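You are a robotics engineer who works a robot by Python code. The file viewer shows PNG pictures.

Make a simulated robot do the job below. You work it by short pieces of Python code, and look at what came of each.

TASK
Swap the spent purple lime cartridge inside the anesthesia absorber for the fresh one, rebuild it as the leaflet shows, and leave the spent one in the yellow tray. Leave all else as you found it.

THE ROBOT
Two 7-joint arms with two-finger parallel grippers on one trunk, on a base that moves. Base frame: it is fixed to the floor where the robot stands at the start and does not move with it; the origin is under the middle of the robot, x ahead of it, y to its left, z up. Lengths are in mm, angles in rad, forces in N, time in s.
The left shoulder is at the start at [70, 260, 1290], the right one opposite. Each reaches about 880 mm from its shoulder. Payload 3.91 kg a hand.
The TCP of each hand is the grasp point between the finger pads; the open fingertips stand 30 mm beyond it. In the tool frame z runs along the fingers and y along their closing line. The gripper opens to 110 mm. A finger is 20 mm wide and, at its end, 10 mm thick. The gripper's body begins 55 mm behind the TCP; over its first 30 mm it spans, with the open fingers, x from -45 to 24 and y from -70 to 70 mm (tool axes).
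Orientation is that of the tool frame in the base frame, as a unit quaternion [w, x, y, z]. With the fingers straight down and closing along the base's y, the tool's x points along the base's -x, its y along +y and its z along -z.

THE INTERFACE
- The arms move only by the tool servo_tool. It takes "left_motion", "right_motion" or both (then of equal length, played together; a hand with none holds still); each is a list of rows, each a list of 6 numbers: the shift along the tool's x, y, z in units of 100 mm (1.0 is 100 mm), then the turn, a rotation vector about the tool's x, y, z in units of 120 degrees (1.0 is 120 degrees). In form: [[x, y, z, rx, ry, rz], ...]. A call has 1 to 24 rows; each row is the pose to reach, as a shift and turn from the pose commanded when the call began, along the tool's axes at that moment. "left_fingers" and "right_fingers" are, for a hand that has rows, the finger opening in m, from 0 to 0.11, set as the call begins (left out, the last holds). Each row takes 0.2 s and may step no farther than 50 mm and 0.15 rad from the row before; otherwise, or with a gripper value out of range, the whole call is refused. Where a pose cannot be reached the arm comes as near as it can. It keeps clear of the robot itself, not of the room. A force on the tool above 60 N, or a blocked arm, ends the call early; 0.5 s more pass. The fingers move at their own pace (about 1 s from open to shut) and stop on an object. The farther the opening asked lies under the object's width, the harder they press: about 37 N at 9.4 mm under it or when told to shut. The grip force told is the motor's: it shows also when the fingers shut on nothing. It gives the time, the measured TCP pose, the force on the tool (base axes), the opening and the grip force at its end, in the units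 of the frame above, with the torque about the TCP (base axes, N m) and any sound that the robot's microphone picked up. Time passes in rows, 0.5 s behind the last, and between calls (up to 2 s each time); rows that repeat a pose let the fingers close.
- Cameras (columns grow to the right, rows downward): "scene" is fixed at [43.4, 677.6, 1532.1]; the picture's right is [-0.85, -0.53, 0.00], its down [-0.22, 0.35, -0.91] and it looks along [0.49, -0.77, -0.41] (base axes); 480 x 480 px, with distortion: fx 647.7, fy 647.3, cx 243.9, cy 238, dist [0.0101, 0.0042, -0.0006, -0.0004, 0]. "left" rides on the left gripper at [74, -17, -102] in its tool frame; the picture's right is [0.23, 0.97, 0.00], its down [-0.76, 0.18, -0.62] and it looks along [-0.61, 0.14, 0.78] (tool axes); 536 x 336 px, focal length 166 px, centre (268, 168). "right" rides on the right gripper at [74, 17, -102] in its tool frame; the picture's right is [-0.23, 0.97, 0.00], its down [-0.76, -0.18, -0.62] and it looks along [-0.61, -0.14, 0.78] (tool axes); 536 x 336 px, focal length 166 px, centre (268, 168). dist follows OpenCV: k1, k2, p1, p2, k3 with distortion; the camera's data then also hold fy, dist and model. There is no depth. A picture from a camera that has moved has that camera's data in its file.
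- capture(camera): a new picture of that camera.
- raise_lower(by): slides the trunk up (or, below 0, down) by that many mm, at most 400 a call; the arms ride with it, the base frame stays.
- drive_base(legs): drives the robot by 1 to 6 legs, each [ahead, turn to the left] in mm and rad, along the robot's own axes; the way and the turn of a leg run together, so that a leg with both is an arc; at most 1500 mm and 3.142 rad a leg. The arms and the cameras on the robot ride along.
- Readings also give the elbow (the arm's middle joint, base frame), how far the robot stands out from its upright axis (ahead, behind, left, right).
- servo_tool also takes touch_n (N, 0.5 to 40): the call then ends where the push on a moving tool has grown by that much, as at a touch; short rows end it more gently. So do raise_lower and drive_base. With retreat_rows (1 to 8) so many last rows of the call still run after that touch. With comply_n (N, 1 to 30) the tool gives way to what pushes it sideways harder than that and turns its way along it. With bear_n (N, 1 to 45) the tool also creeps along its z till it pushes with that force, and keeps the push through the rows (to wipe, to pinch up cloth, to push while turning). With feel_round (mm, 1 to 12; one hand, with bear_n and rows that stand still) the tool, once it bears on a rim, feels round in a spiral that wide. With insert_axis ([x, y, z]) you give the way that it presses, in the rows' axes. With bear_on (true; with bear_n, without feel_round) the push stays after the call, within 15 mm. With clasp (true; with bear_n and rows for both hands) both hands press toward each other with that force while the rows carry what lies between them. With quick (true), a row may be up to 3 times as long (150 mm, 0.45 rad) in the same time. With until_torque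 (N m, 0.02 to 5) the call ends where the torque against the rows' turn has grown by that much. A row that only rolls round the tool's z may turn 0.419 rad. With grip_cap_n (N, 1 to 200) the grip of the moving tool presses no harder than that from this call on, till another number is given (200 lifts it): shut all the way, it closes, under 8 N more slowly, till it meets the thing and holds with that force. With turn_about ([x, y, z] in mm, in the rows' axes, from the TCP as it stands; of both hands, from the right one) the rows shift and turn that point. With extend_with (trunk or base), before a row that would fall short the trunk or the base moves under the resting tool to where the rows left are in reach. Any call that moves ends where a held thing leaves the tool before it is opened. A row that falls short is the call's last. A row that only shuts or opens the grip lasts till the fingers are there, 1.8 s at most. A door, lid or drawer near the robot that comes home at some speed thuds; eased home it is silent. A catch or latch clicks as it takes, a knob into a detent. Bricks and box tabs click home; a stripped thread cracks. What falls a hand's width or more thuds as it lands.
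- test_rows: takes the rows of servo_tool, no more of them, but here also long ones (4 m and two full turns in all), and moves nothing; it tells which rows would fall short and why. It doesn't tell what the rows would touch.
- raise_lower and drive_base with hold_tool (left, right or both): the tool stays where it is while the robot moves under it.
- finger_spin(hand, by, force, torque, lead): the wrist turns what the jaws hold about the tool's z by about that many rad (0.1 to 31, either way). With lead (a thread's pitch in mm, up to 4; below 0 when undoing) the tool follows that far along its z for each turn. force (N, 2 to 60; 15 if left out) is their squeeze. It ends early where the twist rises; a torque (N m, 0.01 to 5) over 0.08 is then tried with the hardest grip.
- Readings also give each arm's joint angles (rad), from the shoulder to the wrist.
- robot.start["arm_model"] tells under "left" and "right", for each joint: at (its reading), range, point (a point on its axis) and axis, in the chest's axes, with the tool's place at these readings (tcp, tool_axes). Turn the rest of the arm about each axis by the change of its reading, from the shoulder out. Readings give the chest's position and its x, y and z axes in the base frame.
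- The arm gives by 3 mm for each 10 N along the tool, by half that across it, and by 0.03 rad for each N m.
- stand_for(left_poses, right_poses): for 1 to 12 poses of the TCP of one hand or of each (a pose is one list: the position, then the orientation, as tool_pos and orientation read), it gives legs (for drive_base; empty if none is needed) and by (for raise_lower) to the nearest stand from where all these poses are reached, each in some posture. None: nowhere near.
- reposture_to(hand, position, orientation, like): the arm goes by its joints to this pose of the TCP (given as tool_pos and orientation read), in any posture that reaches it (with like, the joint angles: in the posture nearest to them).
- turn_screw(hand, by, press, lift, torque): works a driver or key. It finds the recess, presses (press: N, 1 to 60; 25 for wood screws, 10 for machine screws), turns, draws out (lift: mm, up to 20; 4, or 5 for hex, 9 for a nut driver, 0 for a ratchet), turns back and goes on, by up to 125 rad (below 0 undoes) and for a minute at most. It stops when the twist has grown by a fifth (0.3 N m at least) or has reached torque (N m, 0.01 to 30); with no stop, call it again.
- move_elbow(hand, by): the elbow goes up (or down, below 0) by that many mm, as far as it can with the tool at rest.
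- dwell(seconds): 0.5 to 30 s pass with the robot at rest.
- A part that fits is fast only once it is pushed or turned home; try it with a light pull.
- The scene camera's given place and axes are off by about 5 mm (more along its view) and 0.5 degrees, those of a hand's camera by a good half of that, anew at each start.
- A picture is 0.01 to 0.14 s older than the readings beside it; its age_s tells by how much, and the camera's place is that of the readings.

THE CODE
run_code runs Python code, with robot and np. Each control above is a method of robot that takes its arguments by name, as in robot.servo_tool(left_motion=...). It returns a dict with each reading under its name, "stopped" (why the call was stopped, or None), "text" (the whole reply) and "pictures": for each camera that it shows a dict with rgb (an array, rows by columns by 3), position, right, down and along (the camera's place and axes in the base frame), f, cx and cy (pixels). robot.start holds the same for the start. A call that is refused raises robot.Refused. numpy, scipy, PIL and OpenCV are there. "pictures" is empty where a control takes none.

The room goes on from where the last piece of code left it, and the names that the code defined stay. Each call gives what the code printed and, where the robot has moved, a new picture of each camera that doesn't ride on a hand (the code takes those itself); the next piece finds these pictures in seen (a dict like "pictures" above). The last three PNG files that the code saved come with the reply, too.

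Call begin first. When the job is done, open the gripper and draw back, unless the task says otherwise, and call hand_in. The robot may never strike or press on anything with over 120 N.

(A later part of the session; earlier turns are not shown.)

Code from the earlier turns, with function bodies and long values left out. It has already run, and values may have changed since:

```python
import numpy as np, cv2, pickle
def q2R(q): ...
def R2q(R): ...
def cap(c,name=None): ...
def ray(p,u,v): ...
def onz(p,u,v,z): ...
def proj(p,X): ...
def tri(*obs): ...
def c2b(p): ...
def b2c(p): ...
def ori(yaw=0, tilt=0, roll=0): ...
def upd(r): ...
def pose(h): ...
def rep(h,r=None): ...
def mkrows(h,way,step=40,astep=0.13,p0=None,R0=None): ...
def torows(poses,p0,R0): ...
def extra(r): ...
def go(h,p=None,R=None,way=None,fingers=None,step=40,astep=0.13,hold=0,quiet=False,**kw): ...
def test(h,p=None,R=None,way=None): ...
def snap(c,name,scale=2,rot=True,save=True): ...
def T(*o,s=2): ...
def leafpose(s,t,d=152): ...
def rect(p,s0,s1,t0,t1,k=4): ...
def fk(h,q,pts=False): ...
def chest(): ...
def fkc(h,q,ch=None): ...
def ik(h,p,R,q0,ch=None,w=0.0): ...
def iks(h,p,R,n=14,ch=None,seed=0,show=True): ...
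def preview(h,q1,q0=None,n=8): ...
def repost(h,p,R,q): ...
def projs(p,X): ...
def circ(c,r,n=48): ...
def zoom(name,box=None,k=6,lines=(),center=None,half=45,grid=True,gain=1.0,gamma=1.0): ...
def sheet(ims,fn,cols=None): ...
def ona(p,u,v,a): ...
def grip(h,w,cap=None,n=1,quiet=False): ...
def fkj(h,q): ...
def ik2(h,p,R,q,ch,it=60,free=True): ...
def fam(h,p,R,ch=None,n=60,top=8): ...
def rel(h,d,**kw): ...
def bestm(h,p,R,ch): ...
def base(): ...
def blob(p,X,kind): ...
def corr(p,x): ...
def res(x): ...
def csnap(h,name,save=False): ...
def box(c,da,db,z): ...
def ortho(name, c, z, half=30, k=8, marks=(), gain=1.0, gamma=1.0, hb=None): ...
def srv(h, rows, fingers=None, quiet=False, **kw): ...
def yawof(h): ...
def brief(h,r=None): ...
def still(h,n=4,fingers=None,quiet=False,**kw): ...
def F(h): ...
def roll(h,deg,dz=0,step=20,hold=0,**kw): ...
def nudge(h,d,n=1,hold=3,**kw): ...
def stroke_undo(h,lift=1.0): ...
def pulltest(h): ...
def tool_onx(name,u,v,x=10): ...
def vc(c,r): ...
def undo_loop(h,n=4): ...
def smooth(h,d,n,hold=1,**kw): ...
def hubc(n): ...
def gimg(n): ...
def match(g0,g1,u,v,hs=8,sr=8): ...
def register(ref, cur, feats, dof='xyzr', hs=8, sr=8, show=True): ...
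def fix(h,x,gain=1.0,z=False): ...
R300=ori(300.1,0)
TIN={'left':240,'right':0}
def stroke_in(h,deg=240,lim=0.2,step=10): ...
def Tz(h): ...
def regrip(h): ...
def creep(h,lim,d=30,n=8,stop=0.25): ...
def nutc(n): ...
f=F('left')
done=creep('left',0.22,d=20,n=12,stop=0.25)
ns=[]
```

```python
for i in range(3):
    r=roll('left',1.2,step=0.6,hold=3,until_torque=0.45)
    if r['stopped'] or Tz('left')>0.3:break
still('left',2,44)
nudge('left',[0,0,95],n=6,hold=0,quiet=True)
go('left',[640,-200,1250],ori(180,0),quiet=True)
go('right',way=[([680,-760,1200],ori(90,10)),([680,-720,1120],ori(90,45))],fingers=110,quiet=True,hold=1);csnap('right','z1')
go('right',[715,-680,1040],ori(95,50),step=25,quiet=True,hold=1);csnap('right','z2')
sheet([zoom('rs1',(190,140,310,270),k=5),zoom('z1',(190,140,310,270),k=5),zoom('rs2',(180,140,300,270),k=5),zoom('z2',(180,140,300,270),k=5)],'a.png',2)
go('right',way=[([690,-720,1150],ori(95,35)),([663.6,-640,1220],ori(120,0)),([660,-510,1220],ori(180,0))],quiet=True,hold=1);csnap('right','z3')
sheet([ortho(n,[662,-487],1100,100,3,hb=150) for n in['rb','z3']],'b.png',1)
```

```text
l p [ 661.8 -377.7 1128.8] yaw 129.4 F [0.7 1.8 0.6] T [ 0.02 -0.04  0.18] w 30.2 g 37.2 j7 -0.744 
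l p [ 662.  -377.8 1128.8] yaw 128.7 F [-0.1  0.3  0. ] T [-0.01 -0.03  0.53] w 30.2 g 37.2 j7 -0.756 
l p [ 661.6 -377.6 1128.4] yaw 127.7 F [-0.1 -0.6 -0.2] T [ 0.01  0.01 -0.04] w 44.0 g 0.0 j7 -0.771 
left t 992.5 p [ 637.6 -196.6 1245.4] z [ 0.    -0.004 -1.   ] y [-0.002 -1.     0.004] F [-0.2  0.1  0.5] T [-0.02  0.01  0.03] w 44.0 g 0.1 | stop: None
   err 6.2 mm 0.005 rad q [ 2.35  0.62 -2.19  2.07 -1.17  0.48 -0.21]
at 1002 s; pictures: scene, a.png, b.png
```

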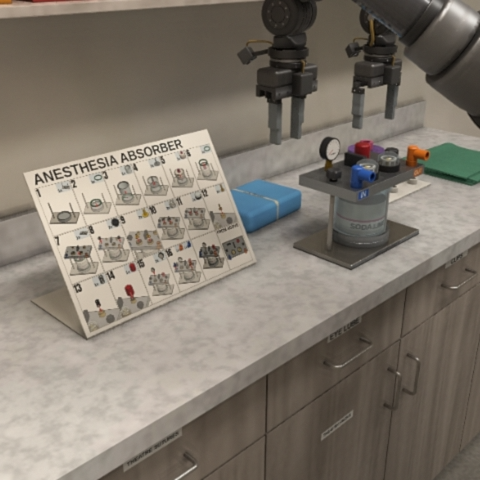

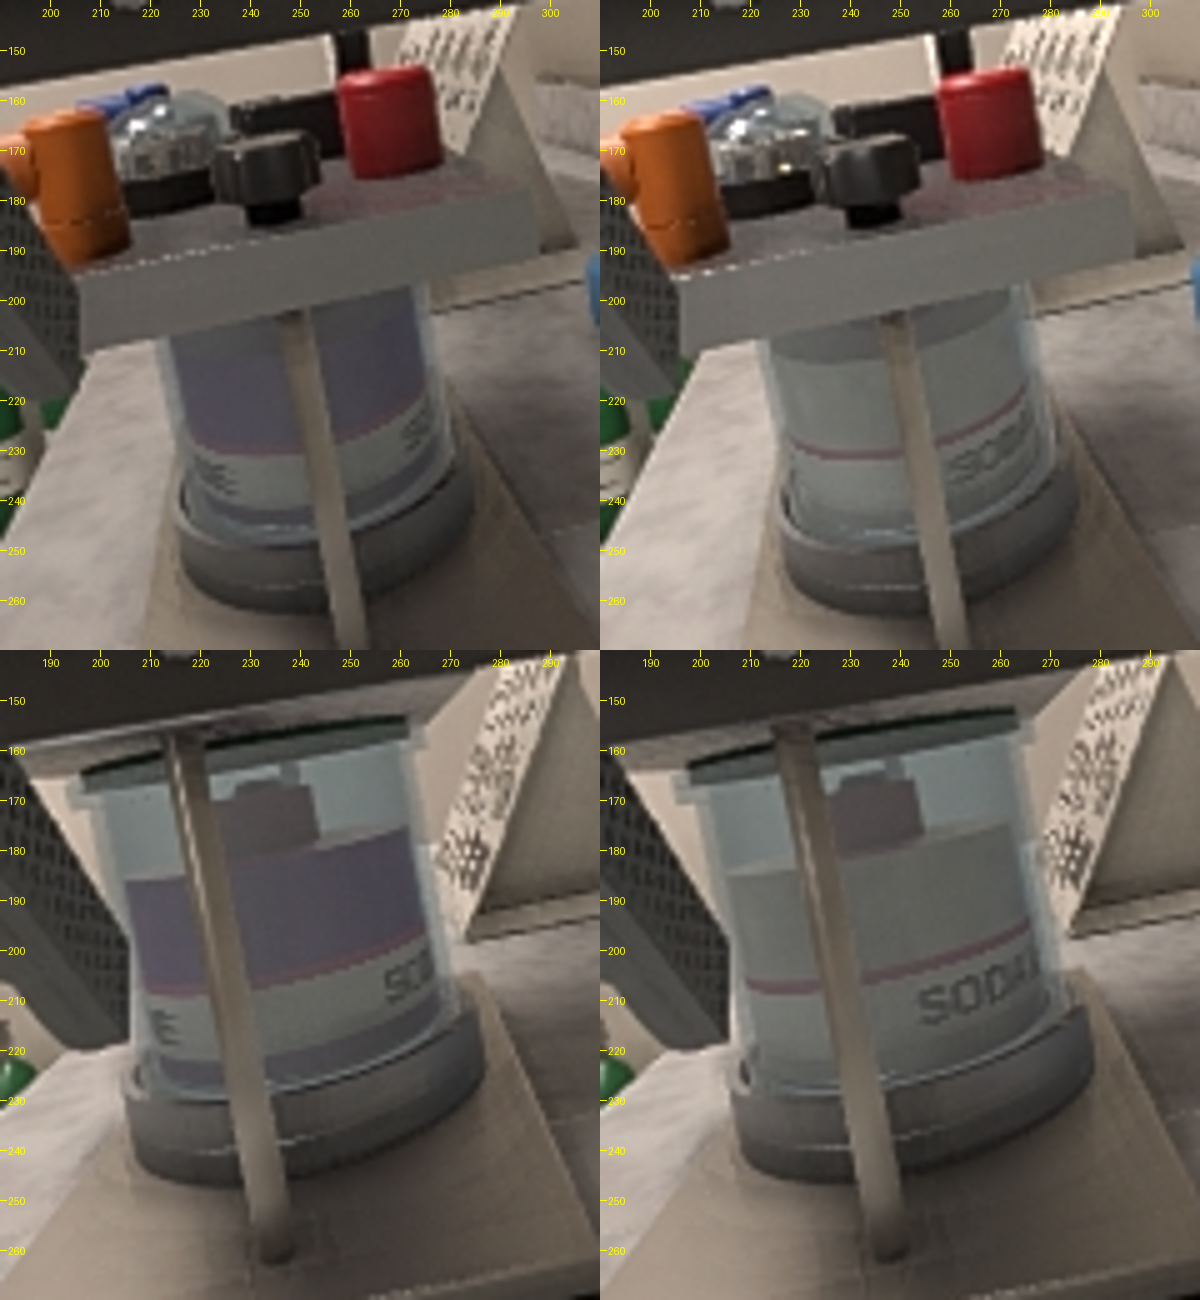

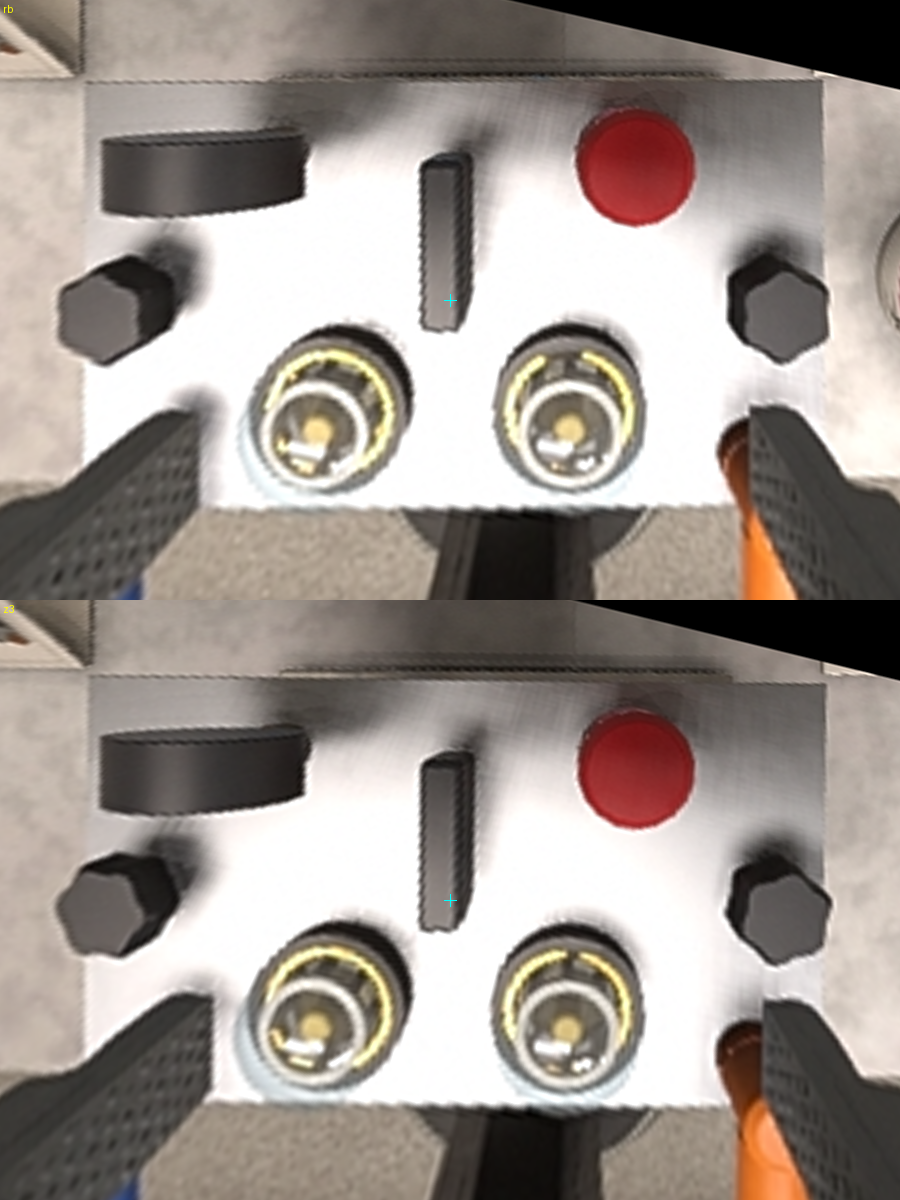

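```python
go('right',way=[([680,-700,1230],ori(180,0)),([800,-860,1150],ori(0,20,180))],quiet=True,hold=1);csnap('right','z4',True)
go('right',[640,-780,1250],ori(180,0),quiet=True)
go('left',way=[([650,-230,1200],ori(260,15)),([655,-265,1115],ori(270,45))],fingers=110,quiet=True,hold=1);csnap('left','z5')
zoom('z5',(190,130,350,290),k=5,lines=[circ([660.5,-379,1091],9),circ([660.5,-379,1114.5],16)]).save('a.png')
go('left',way=[([650,-230,1200],ori(260,15)),([620,-190,1270],ori(180,0))],quiet=True)
r=upd(robot.drive_base(legs=[[-150,0]]));print(base(),r['stopped']);rep('left');rep('right')
snap('scene','zs',save=False);sheet([zoom(n,(0,100,480,400),k=2,grid=False) for n in['S0','zs']],'b.png',1)
```

```text
(np.float64(22.708149392320777), np.float64(-458.921158752978), -0.012999999999999984) None
left t 1016.3 p [ 467.6 -186.9 1271.9] z [ 0.002 -0.002 -1.   ] y [-0.    -1.     0.002] F [-0.5  0.4  0.6] T [-0.01 -0.02  0.01] w 110.0 g 0.0 | stop: None
right t 1016.3 p [ 484.2 -780.2 1249.9] z [ 0.  0. -1.] y [-0. -1.  0.] F [0.9 0.8 0.1] T [-0.01 -0.01 -0.04] w 110.1 g 0.0 | stop: None
at 1016 s; pictures: scene, z4.png, a.png, b.png
```

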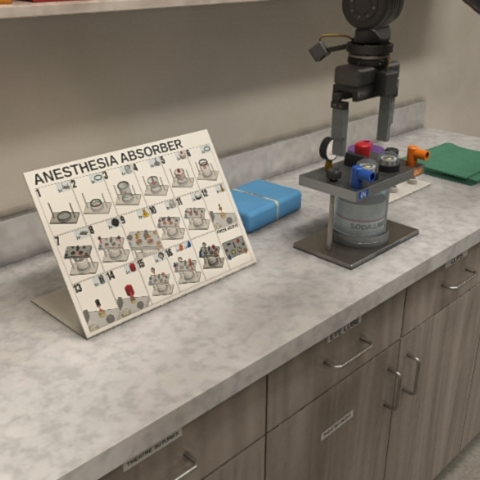

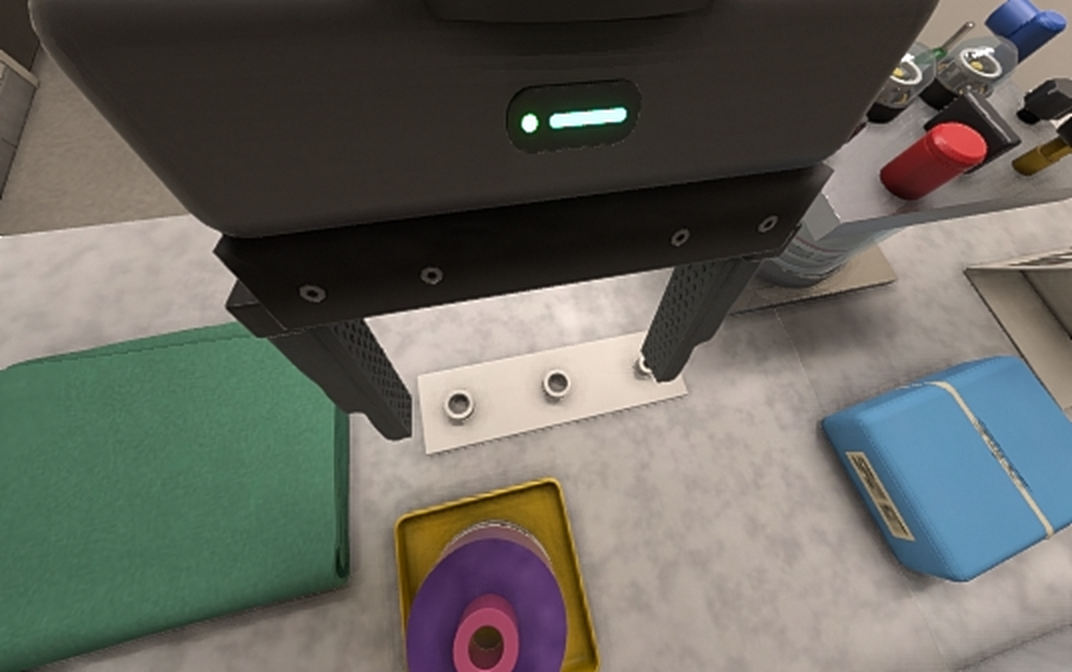

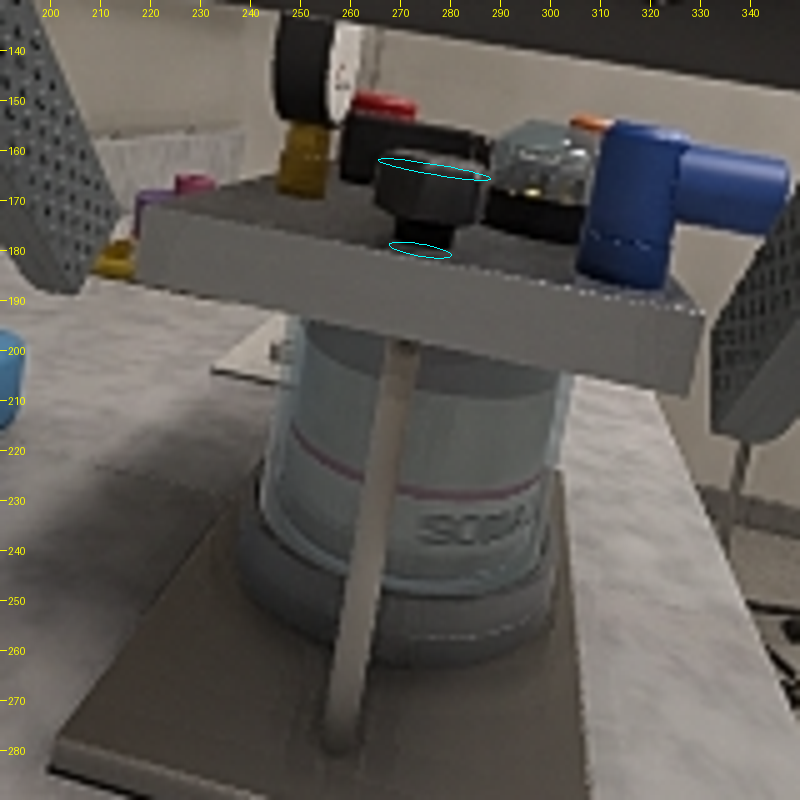

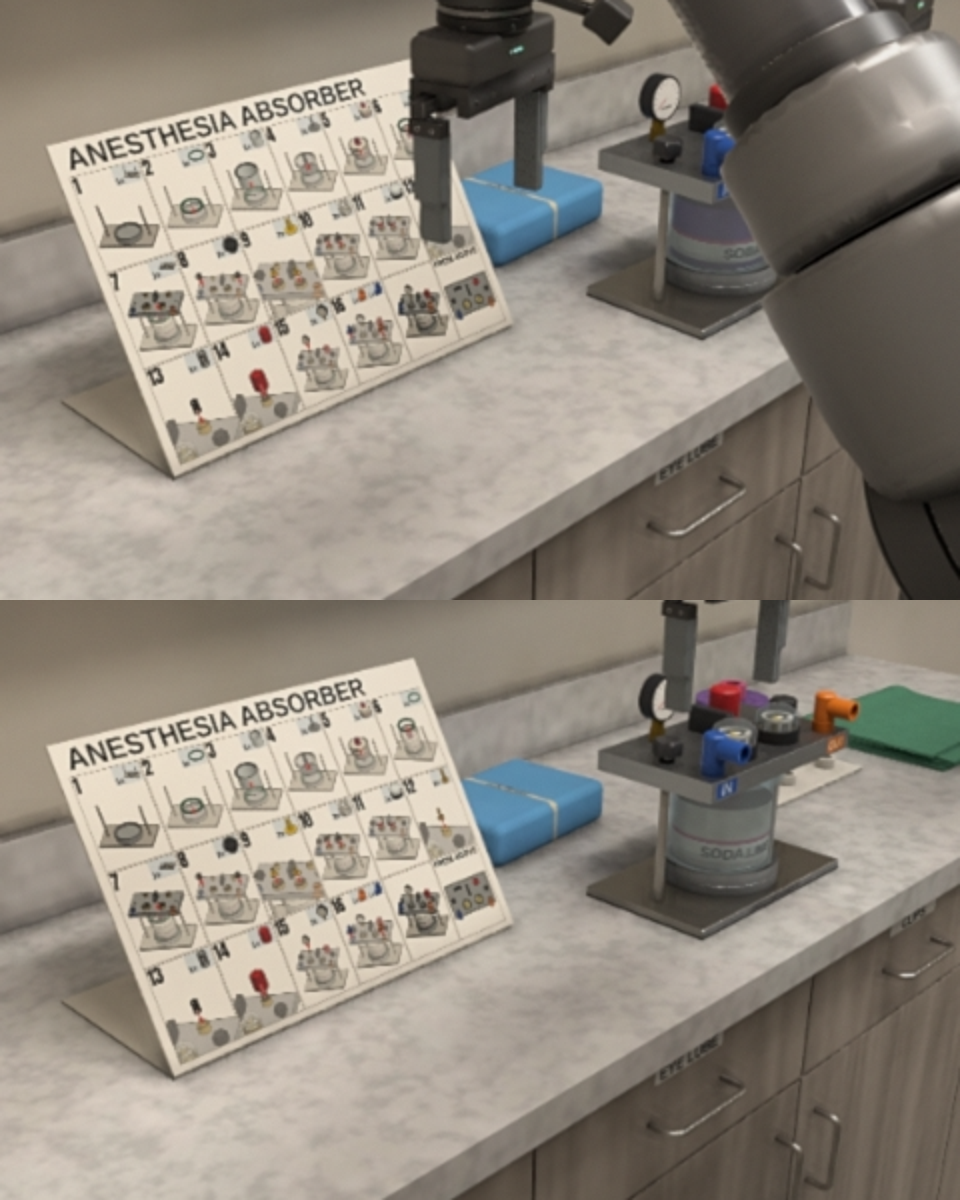

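Request:
hand_in()

```text
Handed in.
```

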